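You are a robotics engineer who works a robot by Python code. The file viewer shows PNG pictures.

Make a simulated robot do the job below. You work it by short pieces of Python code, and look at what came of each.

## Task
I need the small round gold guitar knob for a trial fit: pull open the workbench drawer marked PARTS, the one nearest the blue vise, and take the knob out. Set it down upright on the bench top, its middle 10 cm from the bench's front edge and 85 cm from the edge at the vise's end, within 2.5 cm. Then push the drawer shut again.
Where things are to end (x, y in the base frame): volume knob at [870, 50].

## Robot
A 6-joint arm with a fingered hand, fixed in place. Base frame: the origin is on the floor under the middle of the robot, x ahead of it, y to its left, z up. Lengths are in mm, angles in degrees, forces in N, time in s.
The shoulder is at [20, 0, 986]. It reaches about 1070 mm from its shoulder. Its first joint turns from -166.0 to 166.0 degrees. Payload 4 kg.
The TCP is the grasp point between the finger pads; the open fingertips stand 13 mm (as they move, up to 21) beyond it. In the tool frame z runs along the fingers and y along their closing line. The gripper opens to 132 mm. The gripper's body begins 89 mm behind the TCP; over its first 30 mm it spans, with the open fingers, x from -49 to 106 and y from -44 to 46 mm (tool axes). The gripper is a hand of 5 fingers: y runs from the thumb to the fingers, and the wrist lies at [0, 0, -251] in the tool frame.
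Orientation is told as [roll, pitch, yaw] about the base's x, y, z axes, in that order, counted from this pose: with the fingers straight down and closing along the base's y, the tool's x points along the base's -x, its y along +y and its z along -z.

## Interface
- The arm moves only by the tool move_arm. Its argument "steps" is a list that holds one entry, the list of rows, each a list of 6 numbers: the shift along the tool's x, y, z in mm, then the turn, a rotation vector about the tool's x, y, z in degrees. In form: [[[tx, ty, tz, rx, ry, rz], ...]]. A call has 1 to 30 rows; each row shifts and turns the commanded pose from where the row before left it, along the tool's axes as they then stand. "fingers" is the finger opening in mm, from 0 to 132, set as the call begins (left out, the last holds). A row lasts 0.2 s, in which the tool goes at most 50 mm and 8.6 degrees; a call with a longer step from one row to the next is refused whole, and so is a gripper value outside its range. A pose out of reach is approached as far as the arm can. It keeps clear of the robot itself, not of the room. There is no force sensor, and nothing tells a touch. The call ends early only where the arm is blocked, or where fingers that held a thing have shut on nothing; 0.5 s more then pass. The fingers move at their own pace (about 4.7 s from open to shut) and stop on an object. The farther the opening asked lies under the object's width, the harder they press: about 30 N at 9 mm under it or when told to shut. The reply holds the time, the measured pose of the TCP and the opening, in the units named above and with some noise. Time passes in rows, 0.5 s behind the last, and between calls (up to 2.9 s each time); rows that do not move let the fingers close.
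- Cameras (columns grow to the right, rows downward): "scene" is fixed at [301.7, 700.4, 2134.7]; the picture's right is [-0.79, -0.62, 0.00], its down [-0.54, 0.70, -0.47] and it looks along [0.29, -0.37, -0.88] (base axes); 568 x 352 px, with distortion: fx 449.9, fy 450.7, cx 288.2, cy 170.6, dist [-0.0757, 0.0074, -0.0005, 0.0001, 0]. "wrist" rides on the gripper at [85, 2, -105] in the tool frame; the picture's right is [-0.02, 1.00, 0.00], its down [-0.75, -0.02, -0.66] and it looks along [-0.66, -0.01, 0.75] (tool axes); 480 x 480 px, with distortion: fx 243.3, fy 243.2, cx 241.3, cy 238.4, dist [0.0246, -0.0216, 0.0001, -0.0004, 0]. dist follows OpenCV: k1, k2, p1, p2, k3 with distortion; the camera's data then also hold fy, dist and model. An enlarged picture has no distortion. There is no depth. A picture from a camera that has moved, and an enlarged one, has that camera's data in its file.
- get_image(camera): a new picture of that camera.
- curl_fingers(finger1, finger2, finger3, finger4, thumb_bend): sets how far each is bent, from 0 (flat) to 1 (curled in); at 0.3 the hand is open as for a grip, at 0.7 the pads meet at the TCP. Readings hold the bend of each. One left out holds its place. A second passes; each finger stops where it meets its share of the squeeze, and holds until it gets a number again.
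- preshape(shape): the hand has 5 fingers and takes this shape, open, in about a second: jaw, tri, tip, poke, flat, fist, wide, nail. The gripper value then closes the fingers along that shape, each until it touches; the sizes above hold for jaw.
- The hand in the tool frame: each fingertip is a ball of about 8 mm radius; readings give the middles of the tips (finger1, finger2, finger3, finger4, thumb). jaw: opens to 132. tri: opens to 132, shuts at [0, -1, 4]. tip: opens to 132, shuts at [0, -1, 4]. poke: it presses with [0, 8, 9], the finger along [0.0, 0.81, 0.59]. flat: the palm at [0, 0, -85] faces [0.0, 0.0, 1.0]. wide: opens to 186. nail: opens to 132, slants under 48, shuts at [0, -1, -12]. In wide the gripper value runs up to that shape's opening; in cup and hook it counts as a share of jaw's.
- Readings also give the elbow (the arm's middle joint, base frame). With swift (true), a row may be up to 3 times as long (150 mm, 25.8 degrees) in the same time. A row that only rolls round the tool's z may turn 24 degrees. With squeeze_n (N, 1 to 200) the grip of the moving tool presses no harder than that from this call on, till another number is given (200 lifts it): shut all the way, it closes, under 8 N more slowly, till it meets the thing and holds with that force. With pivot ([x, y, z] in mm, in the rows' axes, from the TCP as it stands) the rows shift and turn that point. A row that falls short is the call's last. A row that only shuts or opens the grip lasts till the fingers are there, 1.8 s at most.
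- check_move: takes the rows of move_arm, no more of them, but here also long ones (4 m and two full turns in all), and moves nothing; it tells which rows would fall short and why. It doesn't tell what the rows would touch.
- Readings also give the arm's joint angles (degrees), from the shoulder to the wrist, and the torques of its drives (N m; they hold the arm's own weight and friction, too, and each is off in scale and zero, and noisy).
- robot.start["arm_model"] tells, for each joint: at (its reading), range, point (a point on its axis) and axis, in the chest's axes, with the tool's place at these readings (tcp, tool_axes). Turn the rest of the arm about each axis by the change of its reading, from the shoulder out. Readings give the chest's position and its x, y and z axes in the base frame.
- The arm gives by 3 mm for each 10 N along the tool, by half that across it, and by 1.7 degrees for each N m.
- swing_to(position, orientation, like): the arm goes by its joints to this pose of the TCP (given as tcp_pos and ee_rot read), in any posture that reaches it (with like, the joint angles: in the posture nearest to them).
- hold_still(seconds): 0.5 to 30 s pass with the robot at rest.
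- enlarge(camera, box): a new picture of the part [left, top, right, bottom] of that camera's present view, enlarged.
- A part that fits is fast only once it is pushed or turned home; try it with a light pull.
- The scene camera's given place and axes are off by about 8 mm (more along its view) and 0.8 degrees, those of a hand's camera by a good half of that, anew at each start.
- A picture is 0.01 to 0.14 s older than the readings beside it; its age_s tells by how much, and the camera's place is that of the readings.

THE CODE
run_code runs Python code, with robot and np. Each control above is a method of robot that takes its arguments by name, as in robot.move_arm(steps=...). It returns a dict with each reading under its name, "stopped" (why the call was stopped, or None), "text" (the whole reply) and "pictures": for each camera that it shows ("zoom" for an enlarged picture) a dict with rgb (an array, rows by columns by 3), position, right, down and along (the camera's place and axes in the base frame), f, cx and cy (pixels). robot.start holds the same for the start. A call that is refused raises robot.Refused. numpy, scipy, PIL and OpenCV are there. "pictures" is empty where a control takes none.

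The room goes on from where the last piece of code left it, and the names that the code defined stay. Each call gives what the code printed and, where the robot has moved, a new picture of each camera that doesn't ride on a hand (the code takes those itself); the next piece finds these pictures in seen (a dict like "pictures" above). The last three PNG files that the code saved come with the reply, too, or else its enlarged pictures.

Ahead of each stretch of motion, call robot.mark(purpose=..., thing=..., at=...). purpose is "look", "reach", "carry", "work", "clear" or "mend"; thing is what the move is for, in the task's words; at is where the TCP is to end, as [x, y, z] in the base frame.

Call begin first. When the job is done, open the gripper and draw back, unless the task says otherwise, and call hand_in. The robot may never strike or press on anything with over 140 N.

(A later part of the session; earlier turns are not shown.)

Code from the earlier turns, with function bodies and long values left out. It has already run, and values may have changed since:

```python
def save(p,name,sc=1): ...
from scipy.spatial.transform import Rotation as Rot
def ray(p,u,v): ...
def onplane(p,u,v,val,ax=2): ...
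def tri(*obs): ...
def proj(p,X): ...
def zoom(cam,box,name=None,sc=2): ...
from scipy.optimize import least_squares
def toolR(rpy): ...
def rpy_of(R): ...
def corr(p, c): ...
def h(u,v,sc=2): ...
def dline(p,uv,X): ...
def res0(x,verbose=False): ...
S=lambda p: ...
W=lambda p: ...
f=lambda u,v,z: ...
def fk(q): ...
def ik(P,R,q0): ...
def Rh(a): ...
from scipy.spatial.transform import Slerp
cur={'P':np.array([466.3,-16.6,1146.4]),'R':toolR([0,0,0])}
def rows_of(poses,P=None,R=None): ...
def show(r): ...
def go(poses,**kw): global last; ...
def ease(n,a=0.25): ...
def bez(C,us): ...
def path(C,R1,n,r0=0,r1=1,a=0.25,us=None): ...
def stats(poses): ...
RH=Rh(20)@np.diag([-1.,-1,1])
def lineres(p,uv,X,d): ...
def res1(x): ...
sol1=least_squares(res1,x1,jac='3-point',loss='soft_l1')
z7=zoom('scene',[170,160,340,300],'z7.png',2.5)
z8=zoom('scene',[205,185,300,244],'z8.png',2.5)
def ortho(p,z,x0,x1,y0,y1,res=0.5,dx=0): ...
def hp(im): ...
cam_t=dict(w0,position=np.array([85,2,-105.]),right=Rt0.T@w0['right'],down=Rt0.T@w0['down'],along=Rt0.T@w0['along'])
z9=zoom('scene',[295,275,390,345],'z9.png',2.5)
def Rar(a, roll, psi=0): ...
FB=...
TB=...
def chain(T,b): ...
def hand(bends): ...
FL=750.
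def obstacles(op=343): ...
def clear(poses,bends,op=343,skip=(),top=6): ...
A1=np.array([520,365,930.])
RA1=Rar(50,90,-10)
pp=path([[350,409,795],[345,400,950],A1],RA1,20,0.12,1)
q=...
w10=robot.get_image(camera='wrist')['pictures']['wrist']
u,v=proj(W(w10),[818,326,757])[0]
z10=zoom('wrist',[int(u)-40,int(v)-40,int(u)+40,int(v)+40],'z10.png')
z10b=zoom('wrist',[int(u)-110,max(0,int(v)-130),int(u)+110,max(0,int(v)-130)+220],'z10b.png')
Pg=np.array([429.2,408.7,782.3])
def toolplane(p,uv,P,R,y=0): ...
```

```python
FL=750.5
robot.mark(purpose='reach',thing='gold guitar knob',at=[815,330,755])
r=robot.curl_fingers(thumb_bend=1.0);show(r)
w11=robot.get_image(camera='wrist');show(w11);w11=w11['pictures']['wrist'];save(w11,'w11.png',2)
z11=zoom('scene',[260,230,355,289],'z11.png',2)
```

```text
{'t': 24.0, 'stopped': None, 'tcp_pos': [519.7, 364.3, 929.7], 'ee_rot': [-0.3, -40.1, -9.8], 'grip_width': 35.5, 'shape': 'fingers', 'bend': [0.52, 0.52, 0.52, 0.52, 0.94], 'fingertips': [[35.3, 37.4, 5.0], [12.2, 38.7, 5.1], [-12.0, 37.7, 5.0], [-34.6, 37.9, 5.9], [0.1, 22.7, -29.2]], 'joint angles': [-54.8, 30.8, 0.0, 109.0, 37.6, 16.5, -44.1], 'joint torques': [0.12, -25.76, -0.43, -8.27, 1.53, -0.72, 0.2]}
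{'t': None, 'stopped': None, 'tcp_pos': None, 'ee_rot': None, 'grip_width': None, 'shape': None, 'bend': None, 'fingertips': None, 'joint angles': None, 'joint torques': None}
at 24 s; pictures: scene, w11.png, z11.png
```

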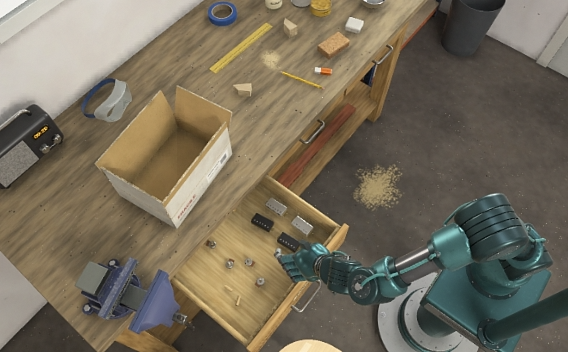

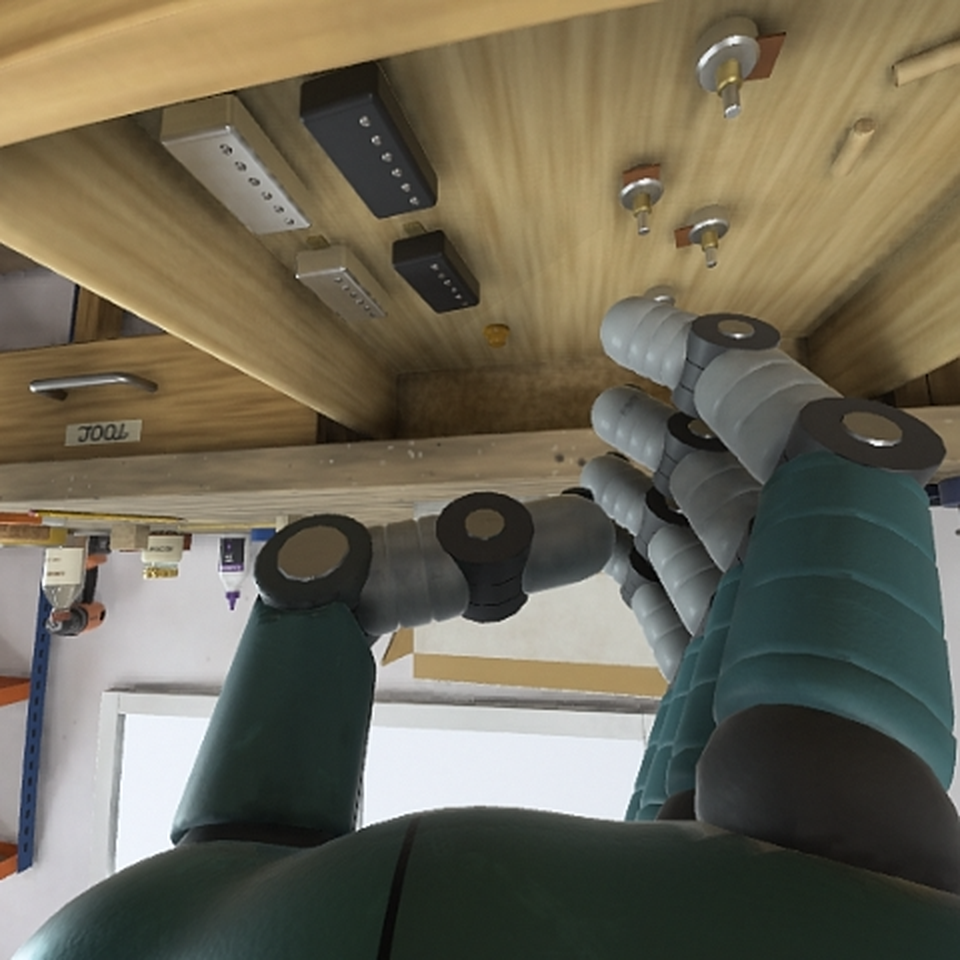

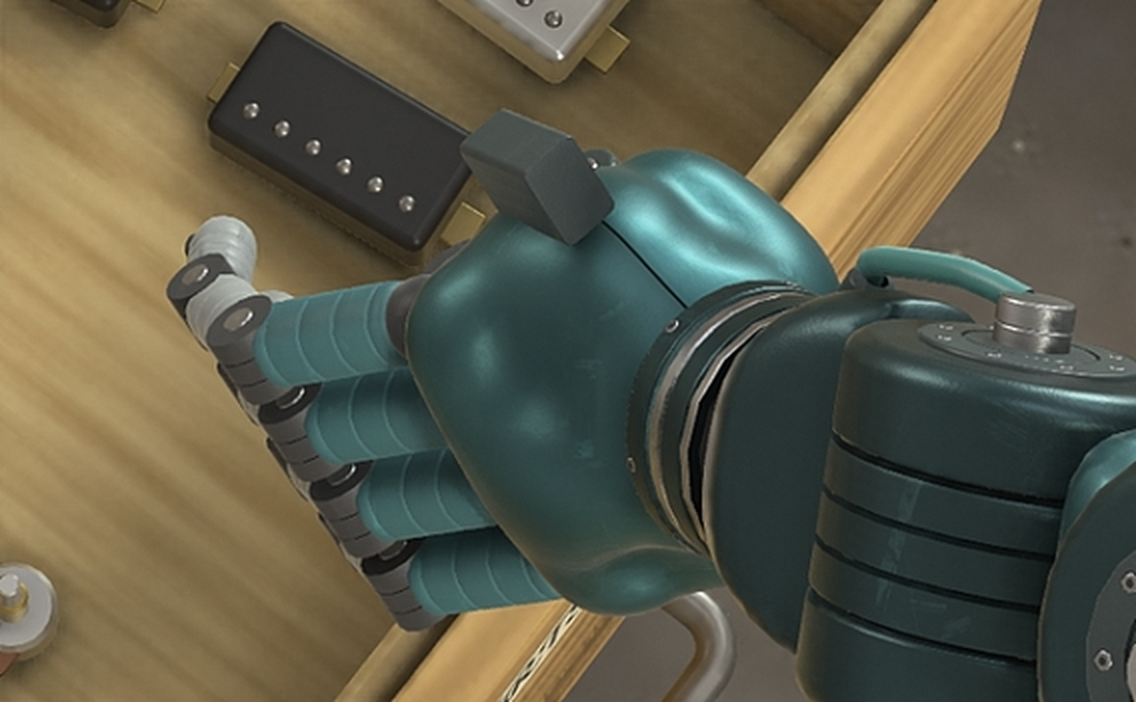

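```python
r=robot.curl_fingers(finger1=.3,finger2=.3,finger3=.3,finger4=.3);show(r);last=r
w12=robot.get_image(camera='wrist')['pictures']['wrist'];save(w12,'w12.png',2)
z12=zoom('scene',[255,230,350,289],'z12.png',2)
```

```text
{'t': 25.4, 'stopped': None, 'tcp_pos': [519.7, 364.3, 929.7], 'ee_rot': [-0.3, -40.1, -9.8], 'grip_width': 52.2, 'shape': 'fingers', 'bend': [0.34, 0.35, 0.34, 0.33, 0.99], 'fingertips': [[35.6, 67.2, 7.1], [11.7, 65.7, 7.7], [-11.6, 66.7, 7.1], [-35.7, 68.1, 7.4], [-0.1, 27.2, -34.7]], 'joint angles': [-54.8, 30.8, 0.0, 109.0, 37.6, 16.5, -44.1], 'joint torques': [-0.11, -25.97, -0.46, -8.33, 1.52, -0.72, 0.19]}
at 25 s; pictures: scene, w12.png, z12.png
```

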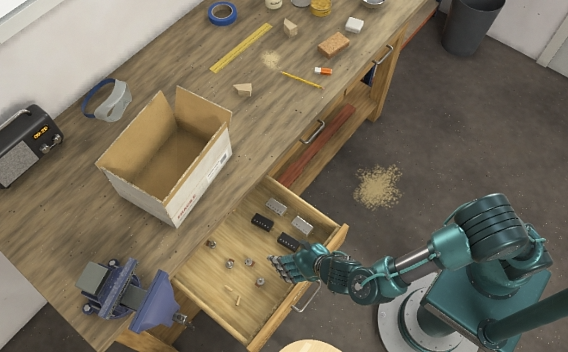

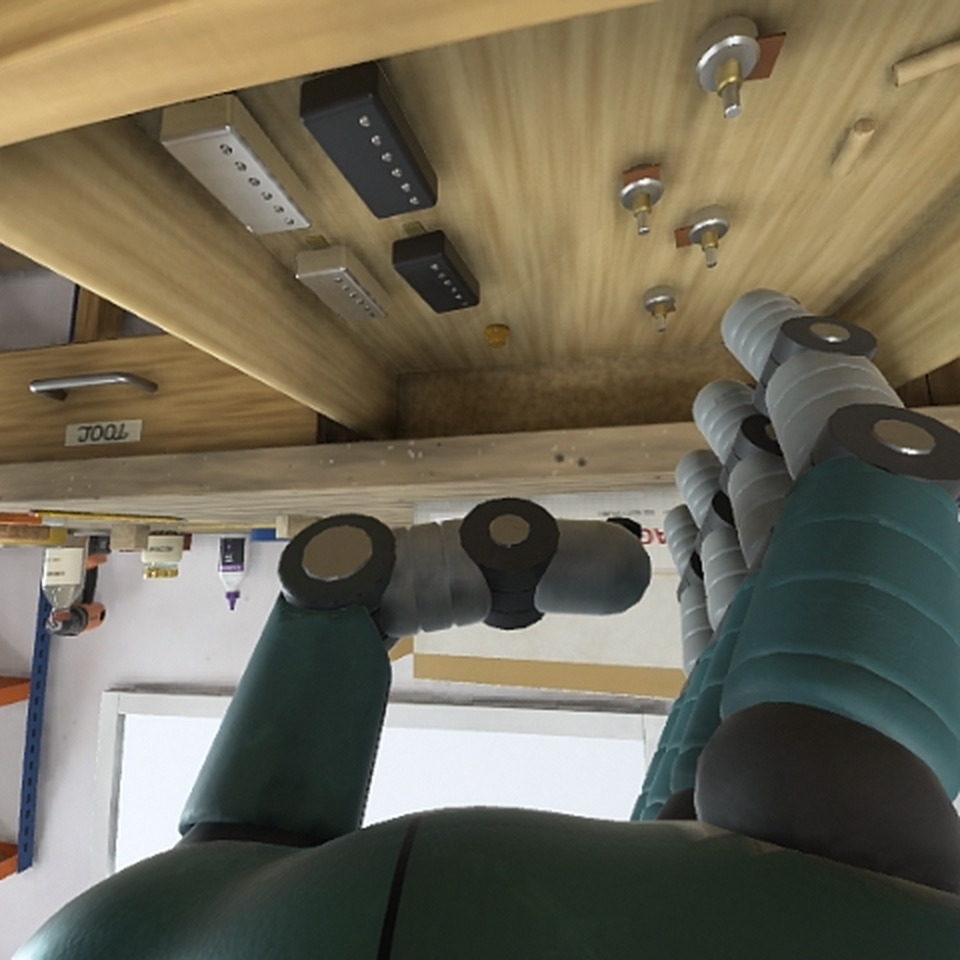

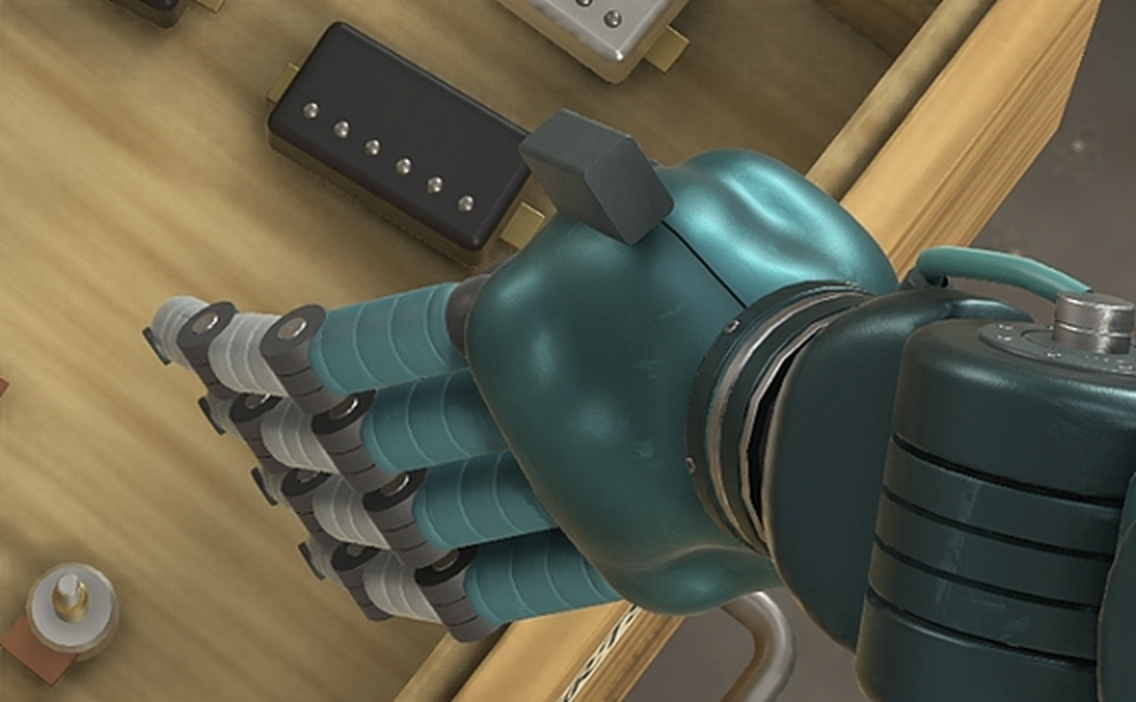

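```python
print([onplane(W(cam_t),*h(*uv),xx,0)[1:].round(1).tolist() for uv,xx in (((336,552),14),((336,560),12.5),((278,562),12.5),((340,514),12.5),((510,527),12))])
TB[1.0]=[(-30,-88),(-27,-42),(6,-35),(28,-36)]
K=np.array([-23.4,74.3,5])
def rk(X,a,psi=0):
    R=Rar(a,180,psi);return (np.array(X,float)-R@K,R)
B=[.3]*4+[1.0]
kn=np.array([818.5,325,FL])
for X,a in(([750,335,FL+75],58),([780,325,FL+38],58),([815,325,FL+29],59),([830,325,FL+26],60),([836,325,FL+20],62.5),([836,325,FL+13.5],66),([780,350,FL+13],67),([720,380,FL+13],70)):
    p=rk(X,a);print(X,a,p[0],clear([p],B,top=4))
def pathK(C,R1,n,K,r0=0,r1=1,a=.25,start=None):
    P0,Rs=(cur['P'],cur['R']) if start is None else start
    us=ease(n,a);X=bez([P0+Rs@K]+list(C),us);sl=Slerp([0,1],Rot.from_matrix([Rs,R1]));out=[]
    for x,u in zip(X,us):
        R=sl(np.clip((u-r0)/(r1-r0),0,1)).as_matrix();out.append((x-R@K,R))
    return out
pp=pathK([[680,335,945],[690,328,800],[785,325,FL+36]],Rar(58,180),22,K,0,.72)
stats(pp);print(clear(pp,B))
print(robot.check_move(steps=[rows_of(pp+[rk([836,325,FL+13.5],66),rk([720,380,FL+13],70)])])['text'])
q=last['joint angles']
for p in pp[::4]+pp[-1:]+[rk([836,325,FL+13.5],66)]:
    q,e=ik(*p,q);print(p[0],q,round(e,1),fk(q)[2][[4,5]].round().tolist())
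P,R=pp[-1];print('knob px',proj(W(cam_t),R.T@(kn+[0,0,8]-P))*2)
```

```text
[[-24.5, -42.9], [-24.7, -43.5], [-35.1, -43.6], [-26.5, -31.8], [7.2, -36.0]]
[750, 335, 825.5] 58 [684.34 358.4  790.37] [('slab', (29.4, 'f3_2', 0)), ('pick2', (36.3, 'th_0', 0)), ('pick1', (39.2, 'th_0', 0)), ('floor', (47.2, 'th_0', 0))]
[780, 325, 788.5] 58 [714.34 348.4  753.37] [('pick1', (5.5, 'th_0', 0)), ('floor', (10.2, 'th_0', 0)), ('pick2', (24.3, 'th_0', 0)), ('slab', (37.8, 'f1_1', 0))]
[815, 325, 779.5] 59 [748.74 348.4  745.52] [('floor', (3.1, 'th_0', 0)), ('pick1', (5.4, 'th_0', 0)), ('slab', (24.8, 'f1_0', 0)), ('pot3', (44.9, 'body', 0))]
[830, 325, 776.5] 60 [763.15 348.4  743.68] [('floor', (2.1, 'th_0', 0)), ('pick1', (5.4, 'th_0', 0)), ('slab', (17.3, 'body', 0)), ('pot2', (45.8, 'cam', 0))]
[836, 325, 770.5] 62.5 [767.79 348.4  740.63] [('floor', (0.9, 'th_0', 0)), ('pick1', (5.4, 'th_0', 0)), ('slab', (10.5, 'body', 0)), ('pot2', (45.7, 'cam', 0))]
[836, 325, 764.0] 66 [766.09 348.4  738.35] [('floor', (1.2, 'th_0', 0)), ('pick1', (5.4, 'th_0', 0)), ('slab', (6.5, 'body', 0)), ('pot2', (47.1, 'cam', 0))]
[780, 350, 763.5] 67 [709.65 373.4  739.07] [('floor', (2.7, 'th_0', 0)), ('pick1', (14.4, 'f4_1', 0)), ('pot3', (30.6, 'body', 0)), ('pot1', (34.5, 'f1_2', 0))]
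[720, 380, 763.5] 70 [648.47 403.4  742.79] [('floor', (4.6, 'f1_2', 0)), ('pot3', (6.5, 'th_1', 0)), ('pot2', (12.0, 'f1_2', 0)), ('pick1', (30.3, 'f4_2', 0))]
max step 17.949672120125907 6.346691246975826
[('pick1', (5.4, 'th_0', 21)), ('floor', (8.2, 'th_0', 21)), ('pick2', (12.7, 'th_0', 17)), ('slab', (36.3, 'f1_1', 21)), ('pot3', (45.1, 'body', 21)), ('front', (50.6, 'cam', 9))]
every row is in reach
fingertips at the last pose, as now bent (base frame): [[714.0, 438.0, 760.0], [713.0, 415.0, 759.0], [714.0, 391.0, 760.0], [715.0, 368.0, 760.0], [662.0, 403.0, 785.0]]
[521.12 363.98 929.36] [-54.46  30.8    0.   108.97  37.14  16.55 -43.17] 0.0 [[296.0, 386.0, 1173.0], [362.0, 392.0, 1122.0]]
[545.21 347.16 912.2 ] [-49.92  32.12   0.   108.06  33.18  15.85 -27.32] 0.0 [[330.0, 369.0, 1166.0], [394.0, 374.0, 1112.0]]
[582.1  337.65 872.39] [-44.27  36.52   0.   105.16  27.32  13.73  -4.5 ] 0.0 [[381.0, 352.0, 1138.0], [441.0, 357.0, 1080.0]]
[622.24 346.5  821.19] [-40.16  43.32   0.    99.61  21.96  11.32  18.92] 0.0 [[431.0, 347.0, 1095.0], [488.0, 353.0, 1033.0]]
[671.48 351.32 772.57] [-36.6   50.97   0.    91.51  18.74  10.32  28.73] 0.0 [[483.0, 344.0, 1049.0], [538.0, 351.0, 986.0]]
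[716.87 348.48 751.75] [-33.93  56.19   0.    82.89  17.67  12.9   25.64] 0.0 [[526.0, 340.0, 1025.0], [584.0, 348.0, 965.0]]
[719.34 348.4  751.37] [-33.8   56.43   0.    82.38  17.62  13.14  25.46] 0.0 [[528.0, 340.0, 1025.0], [586.0, 348.0, 965.0]]
[766.09 348.4  738.35] [-29.97  63.66   0.    63.76  13.68  30.77  20.69] 0.0 [[598.0, 333.0, 1018.0], [664.0, 348.0, 968.0]]
knob px [[719.33 421.34]]
at 25 s; pictures: scene
```

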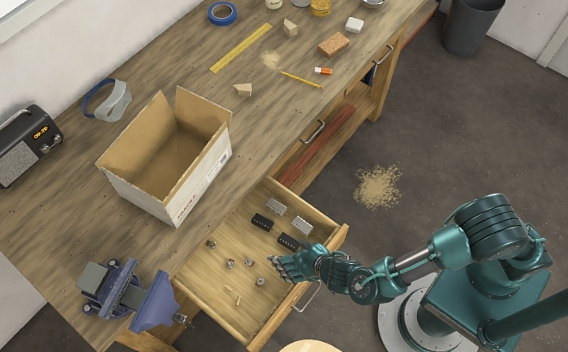

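```python
TB[1.0]=[(-30,-88),(-24,-45),(7,-37),(28,-36)]
pp=pathK([[680,340,945],[690,332,805],[796,327,FL+42]],Rar(60,180),21,K,0,.72)
stats(pp);print(clear(pp,B))
P,R=pp[-1];print('knob px',proj(W(cam_t),R.T@(kn+[0,0,8]-P))*2)
robot.mark(purpose='reach',thing='gold guitar knob',at=rk([836,325,FL+13.5],66)[0].tolist())
r=go(pp)
w13=robot.get_image(camera='wrist')['pictures']['wrist'];save(w13,'w13.png',2)
z13=zoom('wrist',[290,140,420,270],'z13.png')
z13s=zoom('scene',[205,170,320,241],'z13s.png',2)
```

```text
max step 18.94278854527794 6.6533698016962
[('pick1', (11.7, 'th_0', 20)), ('floor', (22.2, 'th_0', 20)), ('slab', (22.5, 'f1_0', 20)), ('pick2', (25.3, 'th_0', 16)), ('front', (52.6, 'f1_2', 0)), ('pot3', (52.6, 'body', 20))]
knob px [[687.94 428.01]]
{'t': 30.1, 'stopped': None, 'tcp_pos': [729.1, 349.7, 759.3], 'ee_rot': [29.9, 0.2, -89.9], 'grip_width': 55.4, 'shape': 'fingers', 'bend': [0.3, 0.3, 0.3, 0.3, 0.99], 'fingertips': [[35.4, 73.8, 5.2], [12.6, 73.3, 5.1], [-11.9, 74.4, 4.3], [-34.5, 73.8, 5.2], [0.5, 25.5, -33.7]], 'joint angles': [-33.0, 56.8, 0.0, 78.6, 16.4, 17.9, 24.0], 'joint torques': [0.84, -35.5, -0.5, -9.63, 0.6, -0.91, 0.13]}
cmd [729.15 350.4  759.68] [ 30.  -0. -90.] err [-0.05 -0.7  -0.38] [0.2 0.1 0.1]
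at 30 s; pictures: scene, w13.png, z13.png, z13s.png
```

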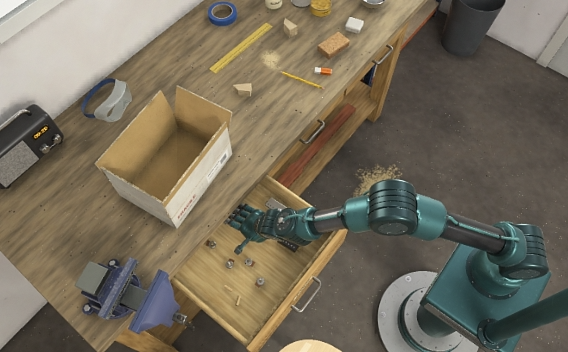

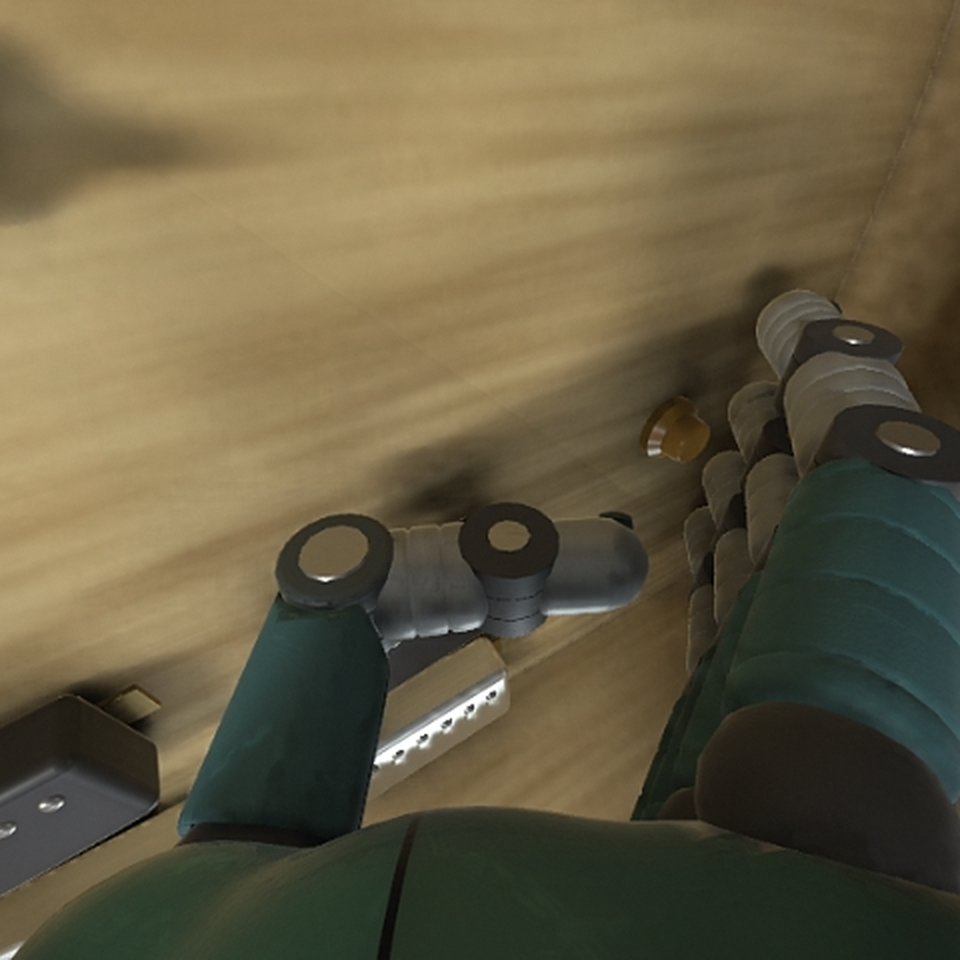

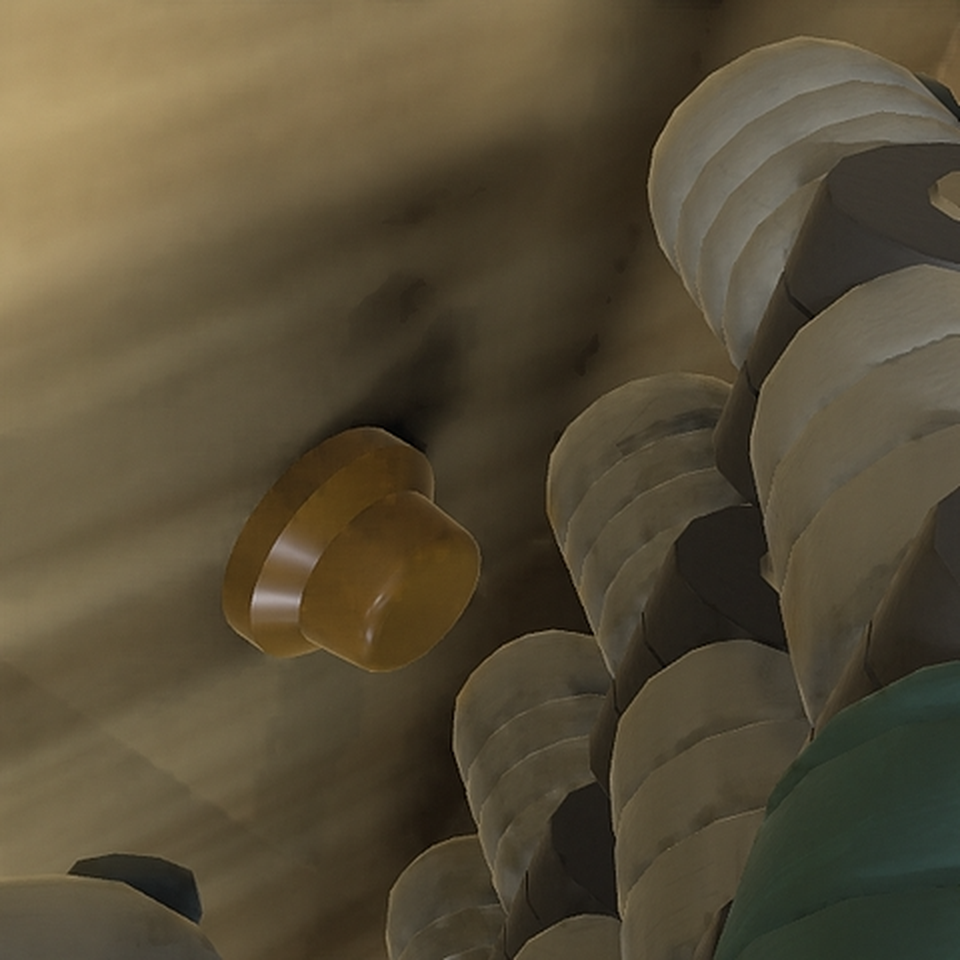

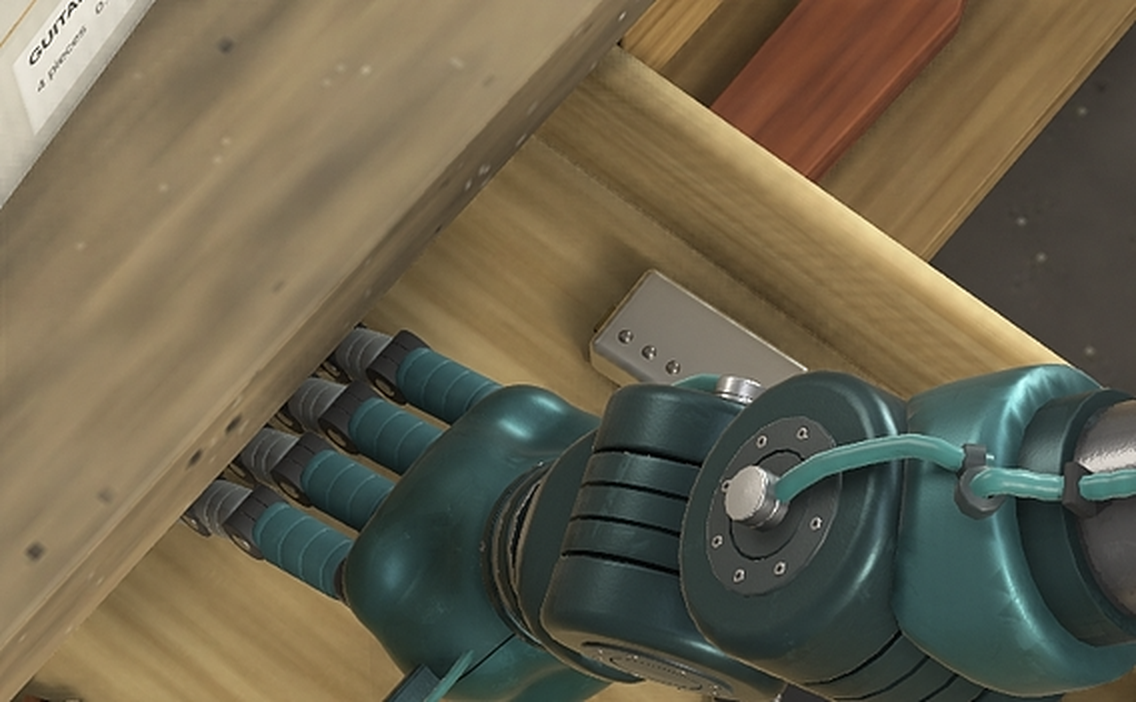

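```python
print(tri((W(z13),*h(308,527)),(W(z10),*h(471,451))),tri((W(z13),*h(422,603)),(W(z10),*h(471,538))))
def res2(x):
    r=list(res1(x[:44]));cs,cw,H=x[:6],x[6:12],x[12]
    e10,e13=x[44:50],x[50:56];kb=x[56:59];kh=x[59]
    r+=list(x[44:56]/np.tile([.6,.6,.6,.2,.2,.2],2))
    A=corr(z10,cw+e10);Ab=corr(z10b,cw+e10);C=corr(z13,cw+e13);Cw=corr(w13,cw+e13);S8=corr(z8,cs);S7=corr(z7,cs)
    r+=list(dline(A,h(471,451),kb)/.5)+list(dline(C,h(308,527),kb)/.5)+list(dline(A,h(471,538),kb+[0,0,kh])/.5)+list(dline(C,h(422,603),kb+[0,0,kh])/.5)
    r+=list(dline(S8,h(449,385,2.5),kb+[-12.5,0,0])/1.2)
    def tr(obs,sg=.7):
        M_=np.zeros((3,3));b=np.zeros(3);rs=[]
        for p,uv in obs:
            o,d=ray(p,*uv);M=np.eye(3)-np.outer(d,d);M_+=M;b+=M@o;rs.append((M,o))
        X=np.linalg.solve(M_,b);return list(np.concatenate([M@(X-o) for M,o in rs])/sg)
    r+=tr([(A,h(105,84)),(S8,h(936,622,2.5))])+tr([(A,h(279,300)),(S8,h(742,520,2.5))])
    r+=tr([(Ab,h(796,344)),(S7,h(672,621,2.5))],1)
    r+=tr([(Ab,h(297,279)),(S8,h(1130,804,2.5)),(Cw,h(51,803))])+tr([(Ab,h(207,524)),(S8,h(944,283,2.5)),(Cw,h(492,694))])
    for X,uv in zip(x[26:32].reshape(2,3),((613,838),(663,848))): r+=list(dline(Ab,h(*uv),X)/1)
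    r.append((onplane(Ab,*h(450,888),770,0)[2]-H)/1.5)
    return np.array(r)
sol2=least_squares(res2,np.r_[sol1.x,np.zeros(12),kn,15],jac='2-point',loss='soft_l1')
print(sol2.x,sol2.cost);print(sol2.fun[len(sol1.fun):].round(1))
print(np.sqrt(np.diag(np.linalg.inv(sol2.jac.T@sol2.jac)))[[12,56,57,58,59]])
x=sol2.x
print('slab low',onplane(corr(z10b,x[6:12]+x[44:50]),*h(450,783),x[26],0))
```

```text
(array([814.3, 325.6, 751.2]), [1.2, 1.2]) (array([814.8, 325. , 765.2]), [0.9, 0.9])
[  3.48   5.93 -15.95   1.22   0.39  -0.25   2.25  -1.55   4.3   -0.12
  -0.08   0.54 897.7  135.7  125.88 -30.07 804.33  83.36 -27.83   0.26
 795.45 765.36 783.48 408.11 -76.72  55.15 768.79 379.3  882.76 768.87
 396.12 887.29   0.13  -0.27   0.07   0.09   0.09  -0.    -0.14   0.03
   0.08  -0.05  -0.09   0.07   0.08  -0.08  -0.02   0.1    0.04  -0.04
   0.17  -0.34  -0.09   0.1    0.1    0.03 817.6  324.79 748.49  14.67] 17.363100896562248
[ 0.1 -0.1 -0.   0.5  0.2 -0.2  0.3 -0.6 -0.2  0.5  0.5  0.1 -0.2 -0.3
 -0.4  0.2 -0.2  0.5  0.1  0.2  0.2  0.1  0.4 -0.2 -0.7 -0.3 -0.2 -0.
 -0.1  0.   0.   0.1 -0.  -0.  -0.   0.   0.   0.  -0.  -0.1  0.3 -0.1
  0.1 -0.3  0.1  0.1  0.1  0.1  0.  -0.3  0.1 -0.2  0.2 -0.2  0.1 -0.1
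  0.2 -0.2 -0.  -0.1  0.1  0.1 -0.1 -0.   0.3 -0.1 -0.  -0.  -0.1  0.2]
[1.28 1.82 1.11 1.65 0.62]
slab low [768.79 320.82 859.25]
at 30 s; pictures: none, as the robot has not moved
```

```python
cs,cw,H=x[:6],x[6:12],x[12];FL=749.5
wp=[([800,326.8,791],60),([809,326.3,787],60),([819,325.8,782.5],60),([828,325.5,777.5],60.7),([833,325.4,772],62),([834.5,325.4,766],64.3),([834.5,325.4,762.5],66)]
pp=[rk(*w) for w in wp]
for p in pp: print(clear([p],B,top=3))
r=go(pp)
w14=robot.get_image(camera='wrist')['pictures']['wrist'];save(w14,'w14.png',2)
z14=zoom('wrist',[280,190,410,320],'z14.png')
z14s=zoom('scene',[205,170,320,241],'z14s.png',2)
```

```text
[('pick1', (11.2, 'th_0', 0)), ('slab', (21.5, 'f1_0', 0)), ('floor', (21.7, 'th_0', 0))]
[('pick1', (8.8, 'th_0', 0)), ('floor', (17.7, 'th_0', 0)), ('slab', (20.2, 'f1_0', 0))]
[('pick1', (6.8, 'th_0', 0)), ('floor', (13.2, 'th_0', 0)), ('slab', (18.7, 'f1_0', 0))]
[('pick1', (6.0, 'th_0', 0)), ('floor', (9.5, 'th_0', 0)), ('slab', (17.2, 'f1_0', 0))]
[('pick1', (5.8, 'th_0', 0)), ('floor', (6.5, 'th_0', 0)), ('slab', (13.1, 'body', 0))]
[('floor', (4.9, 'th_0', 0)), ('pick1', (5.8, 'th_0', 0)), ('slab', (10.6, 'body', 0))]
[('floor', (4.6, 'f1_2', 0)), ('pick1', (5.8, 'th_0', 0)), ('slab', (8.4, 'body', 0))]
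{'t': 31.9, 'stopped': None, 'tcp_pos': [765.2, 349.5, 738.2], 'ee_rot': [24.0, -0.1, -89.7], 'grip_width': 55.4, 'shape': 'fingers', 'bend': [0.3, 0.3, 0.3, 0.3, 0.99], 'fingertips': [[35.4, 73.8, 5.2], [12.6, 73.3, 5.1], [-11.9, 74.4, 4.3], [-34.5, 73.8, 5.2], [0.5, 25.5, -33.7]], 'joint angles': [-30.1, 63.6, 0.0, 64.2, 13.7, 30.4, 20.7], 'joint torques': [0.2, -38.73, -0.32, -9.88, 0.31, -0.79, 0.18]}
cmd [764.59 348.8  736.85] [ 24.   0. -90.] err [0.61 0.7  1.35] [-0.1 -0.   0.3]
at 32 s; pictures: scene, w14.png, z14.png, z14s.png
```

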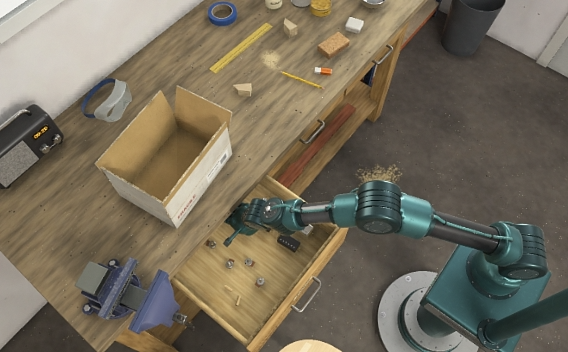

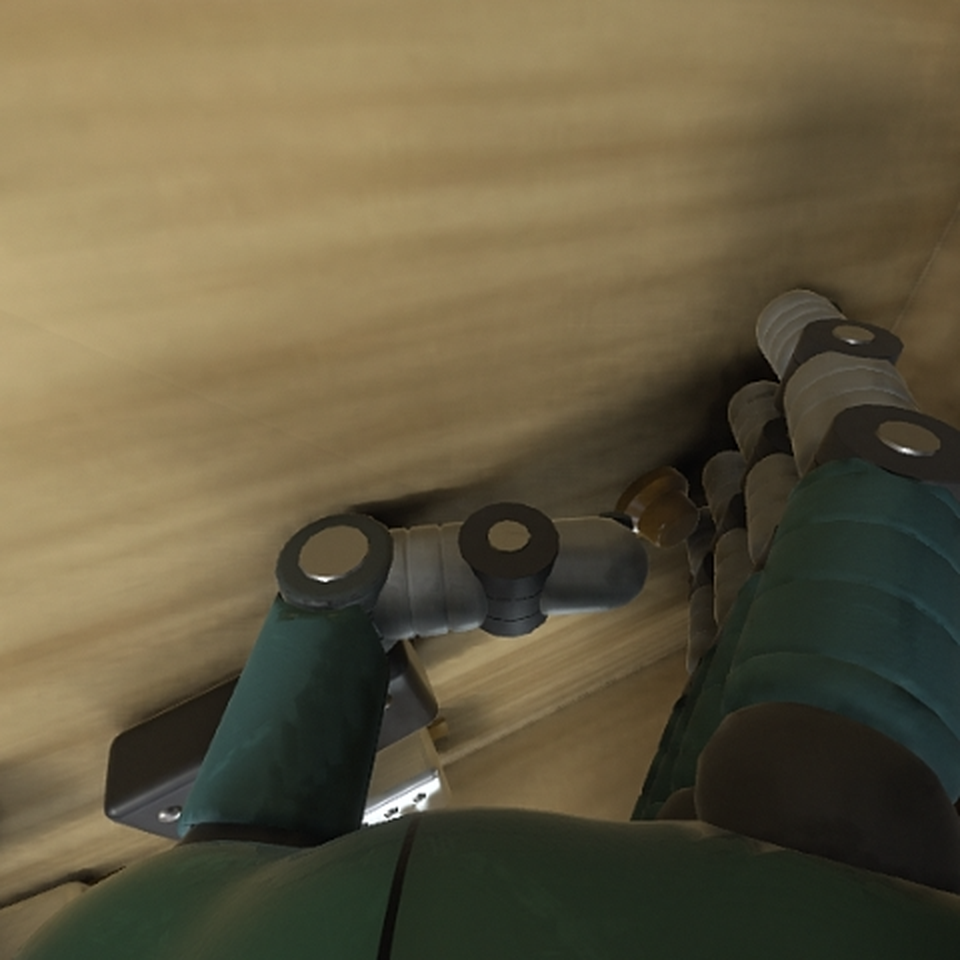

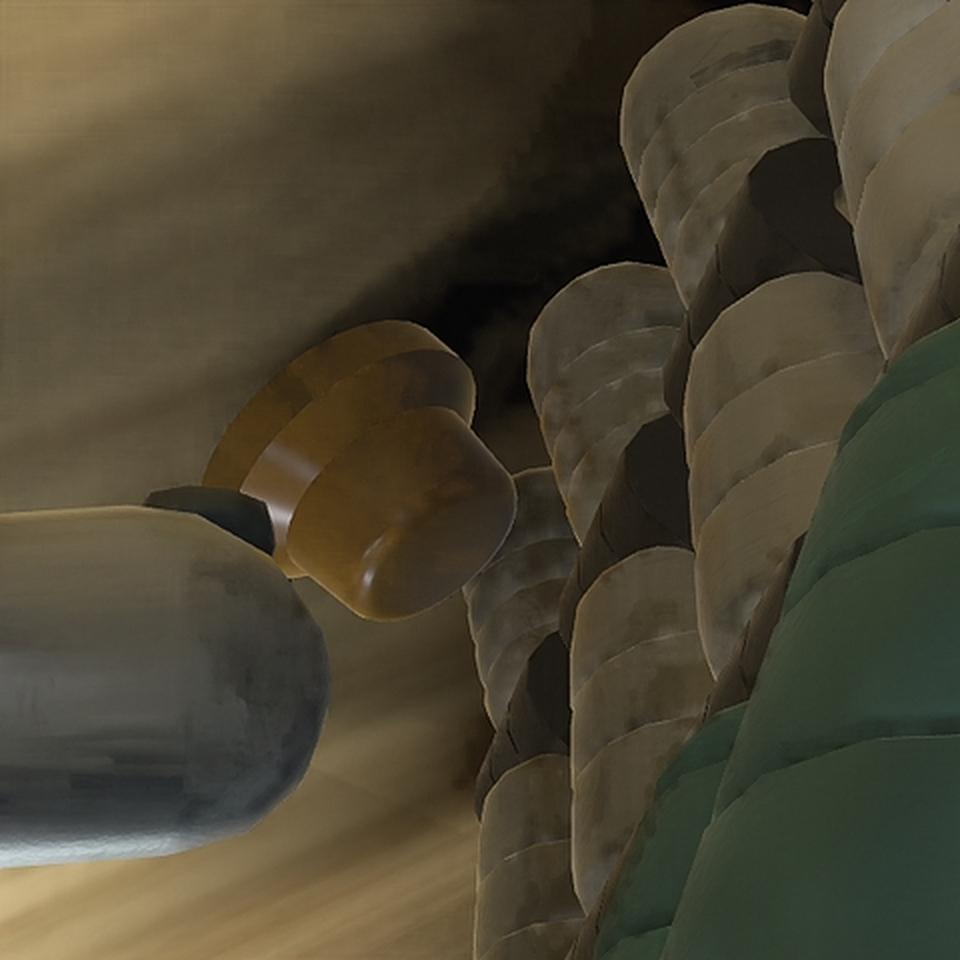

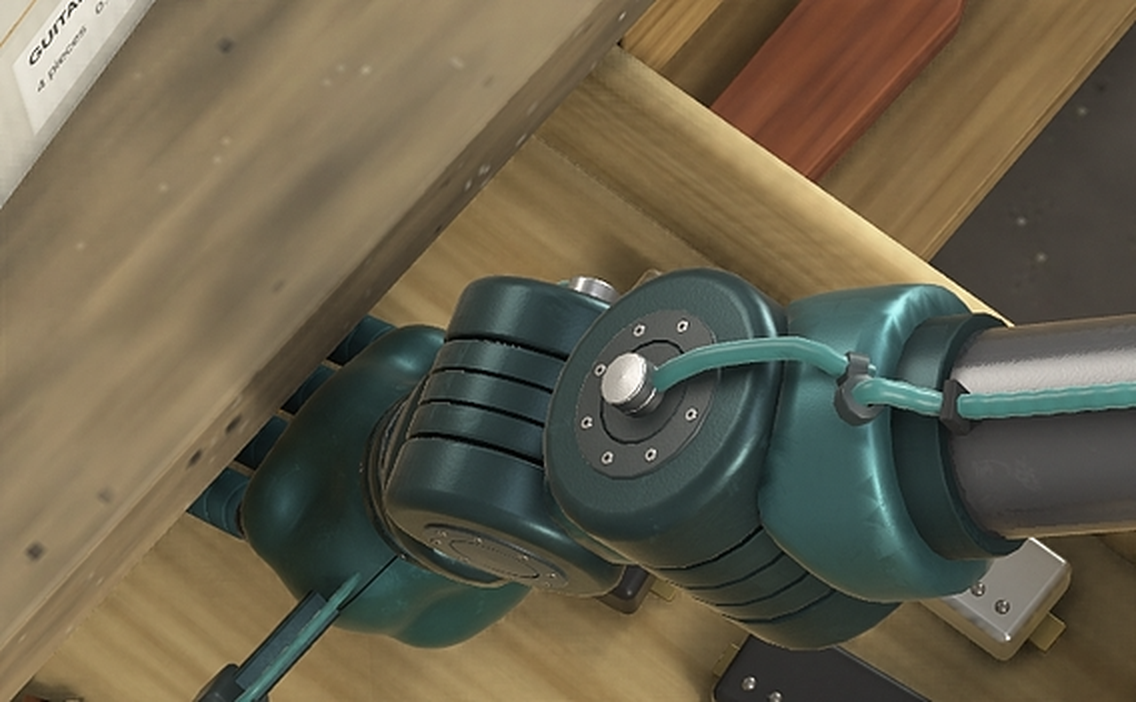

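```python
print(tri((W(z13),*h(422,603)),(W(z10),*h(471,538)),(W(z14),*h(445,547))),tri((W(z13),*h(422,603)),(W(z14),*h(445,547))),onplane(W(z14),*h(445,547),FL+14.7))
Kend=np.array([719,380,760.8])
pp=pathK([[815,326,759.8],[790,350,760.8],Kend],Rar(71,180,2),13,K,0,.7,a=.35)
stats(pp);print(clear(pp,B))
robot.mark(purpose='work',thing='gold guitar knob (draw it out from under the bench top)',at=pp[-1][0].tolist())
r=go(pp)
w15=robot.get_image(camera='wrist')['pictures']['wrist'];save(w15,'w15.png',2)
z15=zoom('wrist',[280,190,410,320],'z15.png')
z15s=zoom('scene',[195,185,310,256],'z15s.png',2)
```

```text
(array([818.1, 324.1, 763.6]), [1.0, 0.2, 0.9]) (array([822.9, 319.3, 760.4]), [0.7, 0.7]) [818.77 324.3  764.2 ]
max step 13.40402240777883 0.7911948009542948
[('floor', (2.7, 'f1_2', 5)), ('pick1', (5.9, 'th_0', 0)), ('pot3', (9.5, 'th_1', 12)), ('slab', (10.3, 'body', 0)), ('pot2', (12.5, 'f1_2', 12)), ('pot1', (27.2, 'f1_2', 7))]
{'t': 34.8, 'stopped': None, 'tcp_pos': [647.2, 400.5, 741.9], 'ee_rot': [19.2, 0.2, -87.9], 'grip_width': 55.4, 'shape': 'fingers', 'bend': [0.3, 0.3, 0.3, 0.3, 0.99], 'fingertips': [[35.4, 73.8, 5.2], [12.6, 73.3, 5.1], [-11.9, 74.4, 4.3], [-34.5, 73.8, 5.2], [0.5, 25.5, -33.7]], 'joint angles': [-37.7, 55.8, 0.0, 80.4, 12.4, 27.3, 28.4], 'joint torques': [0.16, -35.79, -0.52, -8.88, 0.62, -0.6, 0.19]}
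cmd [646.35 400.88 741.34] [ 19.   0. -88.] err [ 0.85 -0.38  0.56] [ 0.21 -0.19  0.1 ]
at 35 s; pictures: scene, w15.png, z15.png, z15s.png
```

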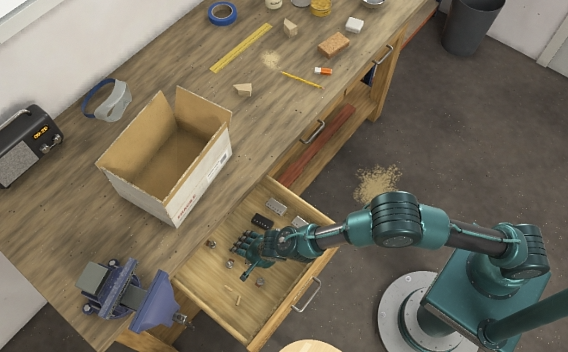

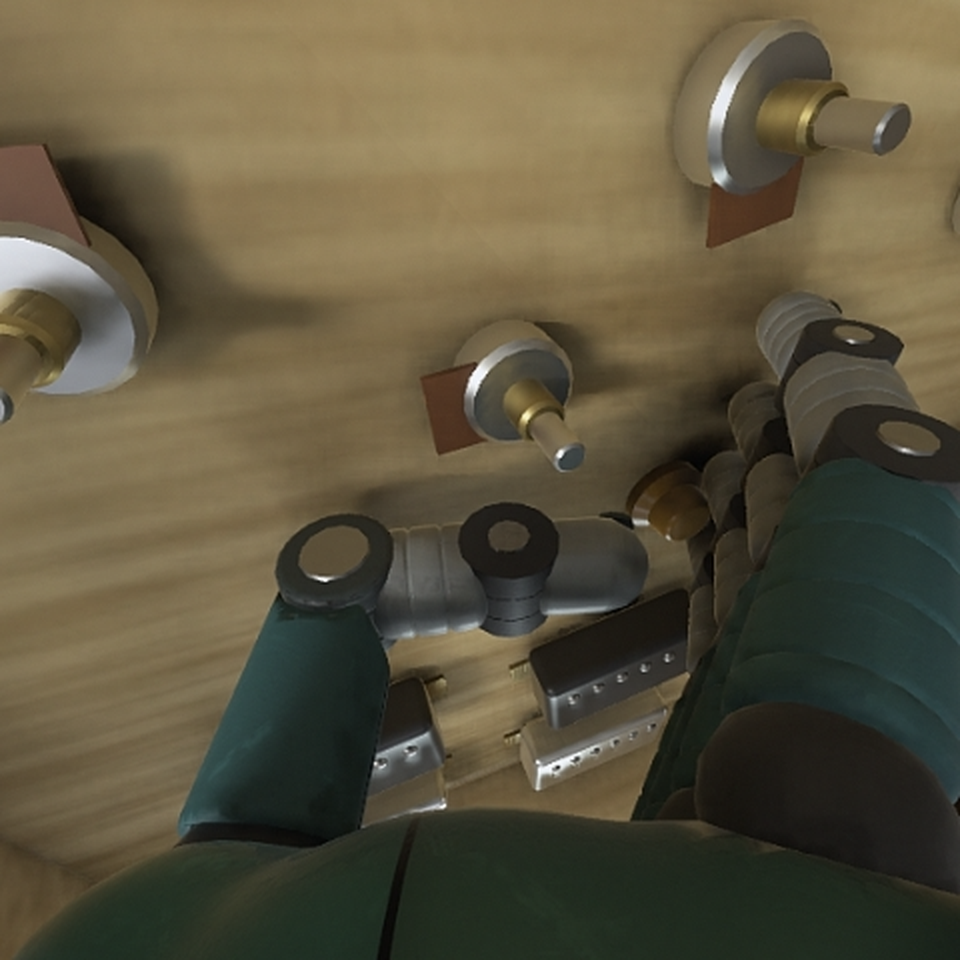

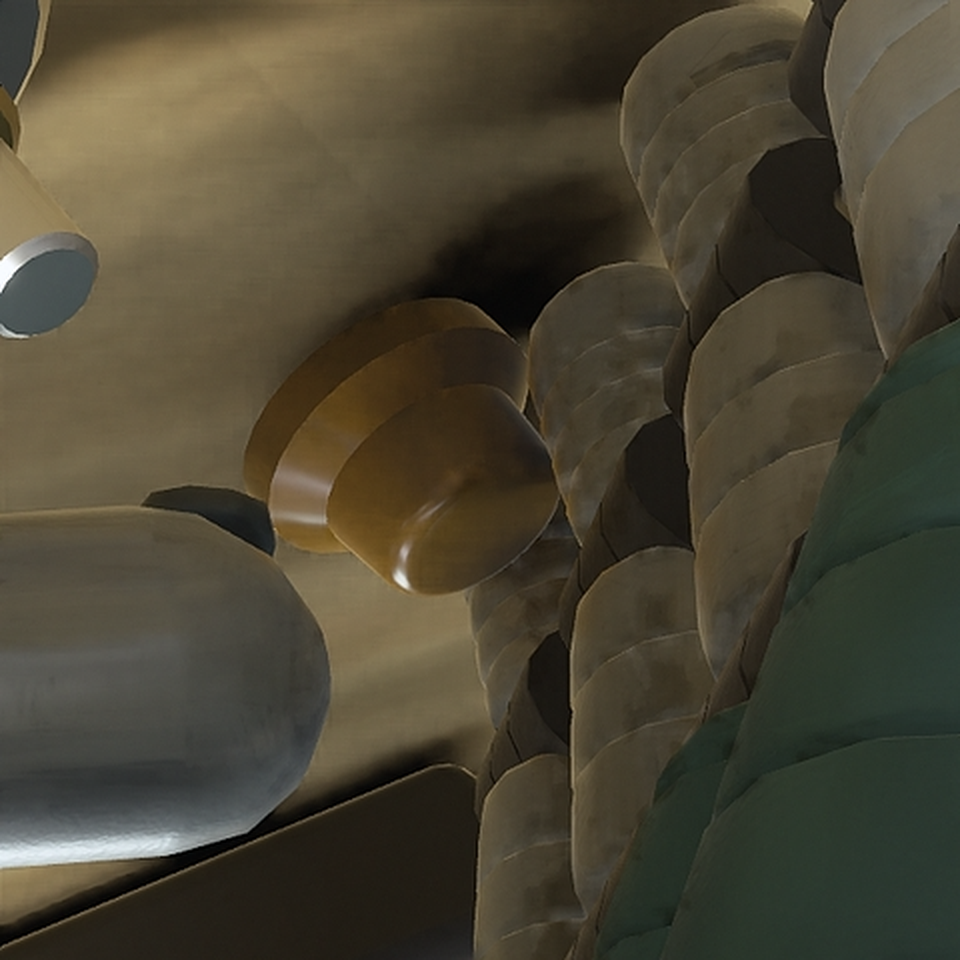

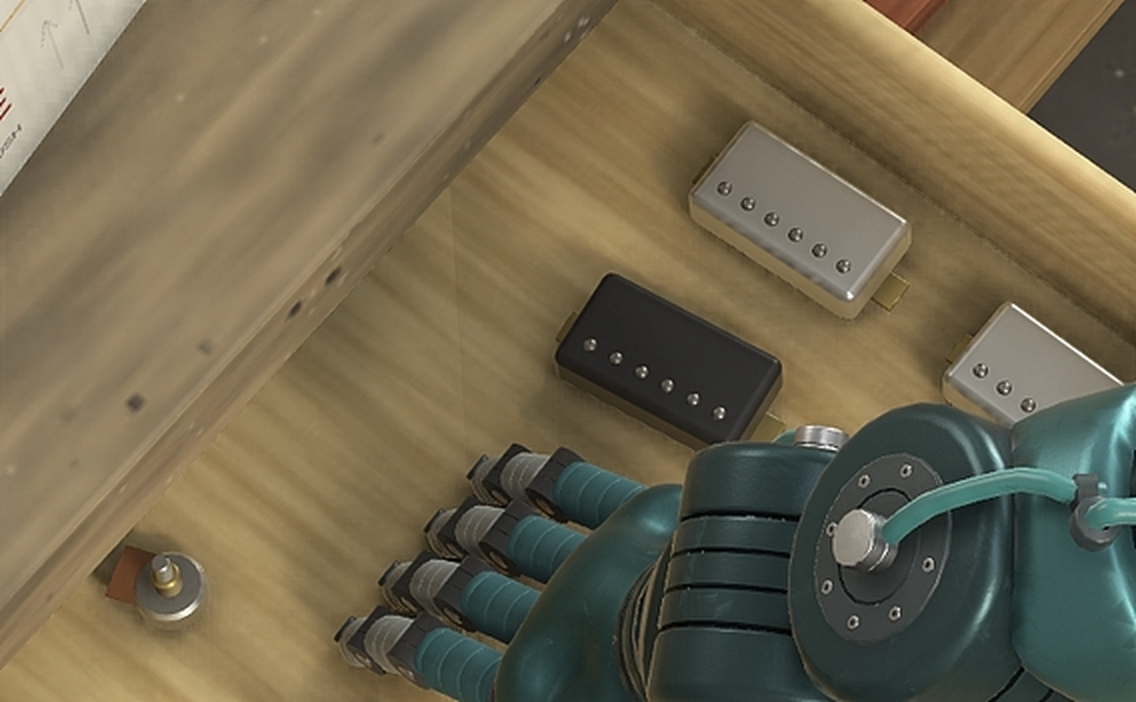

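```python
kt=onplane(W(z15),*h(483,526),FL+14.7);kb_=onplane(W(z15),*h(365,413),FL);print(kt,kb_)
RG=Rar(88,180,2)
hov=np.array([kt[0]-2,kt[1],FL+54])
Kh=hov+RG@K
pp=pathK([Kend+[10,0,28],Kh],RG,8,K,0.1,1,a=.35)
stats(pp);print(clear(pp,B))
```

```text
[706.56 381.92 764.2 ] [705.92 381.6  749.5 ]
max step 15.367936935928624 3.139411485339773
[('slab', (1.6, 'f4_1', 7)), ('floor', (6.2, 'f1_2', 0)), ('pot3', (9.6, 'th_1', 0)), ('pot2', (12.6, 'f1_2', 0)), ('pot1', (24.9, 'f1_2', 4)), ('pick1', (28.8, 'f4_2', 3))]
at 35 s; pictures: none, as the robot has not moved
```

```python
Rm=Rar(84,180,2);mid=np.array([666,393,FL+48])
pp=pathK([Kend+[8,0,26],mid+Rm@K],Rm,6,K,0.1,1,a=.35)
print(clear(pp,B,top=4))
robot.mark(purpose='reach',thing='gold guitar knob',at=[706,382,FL+15])
r=go(pp)
hov=np.array([703,381.8,FL+42])
pp=path([[690,385,FL+52],hov],RG,10,a=.4)
print(clear(pp,[.45]*5,top=4))
r=go(pp,fingers=36)
w16=robot.get_image(camera='wrist')['pictures']['wrist'];save(w16,'w16.png',2)
z16=zoom('wrist',[175,130,315,270],'z16.png')
```

```text
[('floor', (6.5, 'f1_2', 0)), ('pot3', (9.6, 'th_1', 0)), ('pot2', (12.6, 'f1_2', 0)), ('pick1', (30.1, 'f4_2', 0))]
{'t': 36.4, 'stopped': None, 'tcp_pos': [666.3, 392.3, 796.7], 'ee_rot': [6.2, 0.2, -87.9], 'grip_width': 55.4, 'shape': 'fingers', 'bend': [0.3, 0.3, 0.3, 0.3, 0.99], 'fingertips': [[35.4, 73.8, 5.2], [12.6, 73.3, 5.1], [-11.9, 74.4, 4.3], [-34.5, 73.8, 5.2], [0.5, 25.5, -33.7]], 'joint angles': [-32.9, 57.4, 0.0, 63.4, 5.0, 53.7, 26.6], 'joint torques': [0.25, -36.78, -0.57, -10.36, 0.23, -0.25, 0.19]}
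cmd [666.  393.  797.5] [  6.   0. -88.] err [ 0.3 -0.7 -0.8] [ 0.21 -0.19  0.1 ]
[('slab', (9.0, 'f4_0', 9)), ('pick1', (20.5, 'f4_2', 9)), ('pot3', (27.0, 'th_2', 2)), ('floor', (27.2, 'th_2', 9))]
{'t': 38.9, 'stopped': None, 'tcp_pos': [702.8, 380.8, 790.8], 'ee_rot': [2.1, 0.0, -88.1], 'grip_width': 34.9, 'shape': 'jaw', 'bend': [0.59, 0.59, 0.59, 0.59, 0.6], 'fingertips': [[34.8, 25.1, 4.9], [12.2, 26.5, 5.3], [-11.8, 25.6, 4.3], [-34.3, 25.6, 6.2], [0.0, -27.6, 2.3]], 'joint angles': [-29.8, 64.8, 0.0, 47.8, 2.4, 65.6, 25.6], 'joint torques': [-0.26, -39.09, -0.51, -11.17, 0.11, -0.12, 0.14]}
cmd [703.  381.8 791.5] [  2.   0. -88.] err [-0.2 -1.  -0.7] [ 0.  -0.1 -0.1]
at 39 s; pictures: scene, w16.png, z16.png
```

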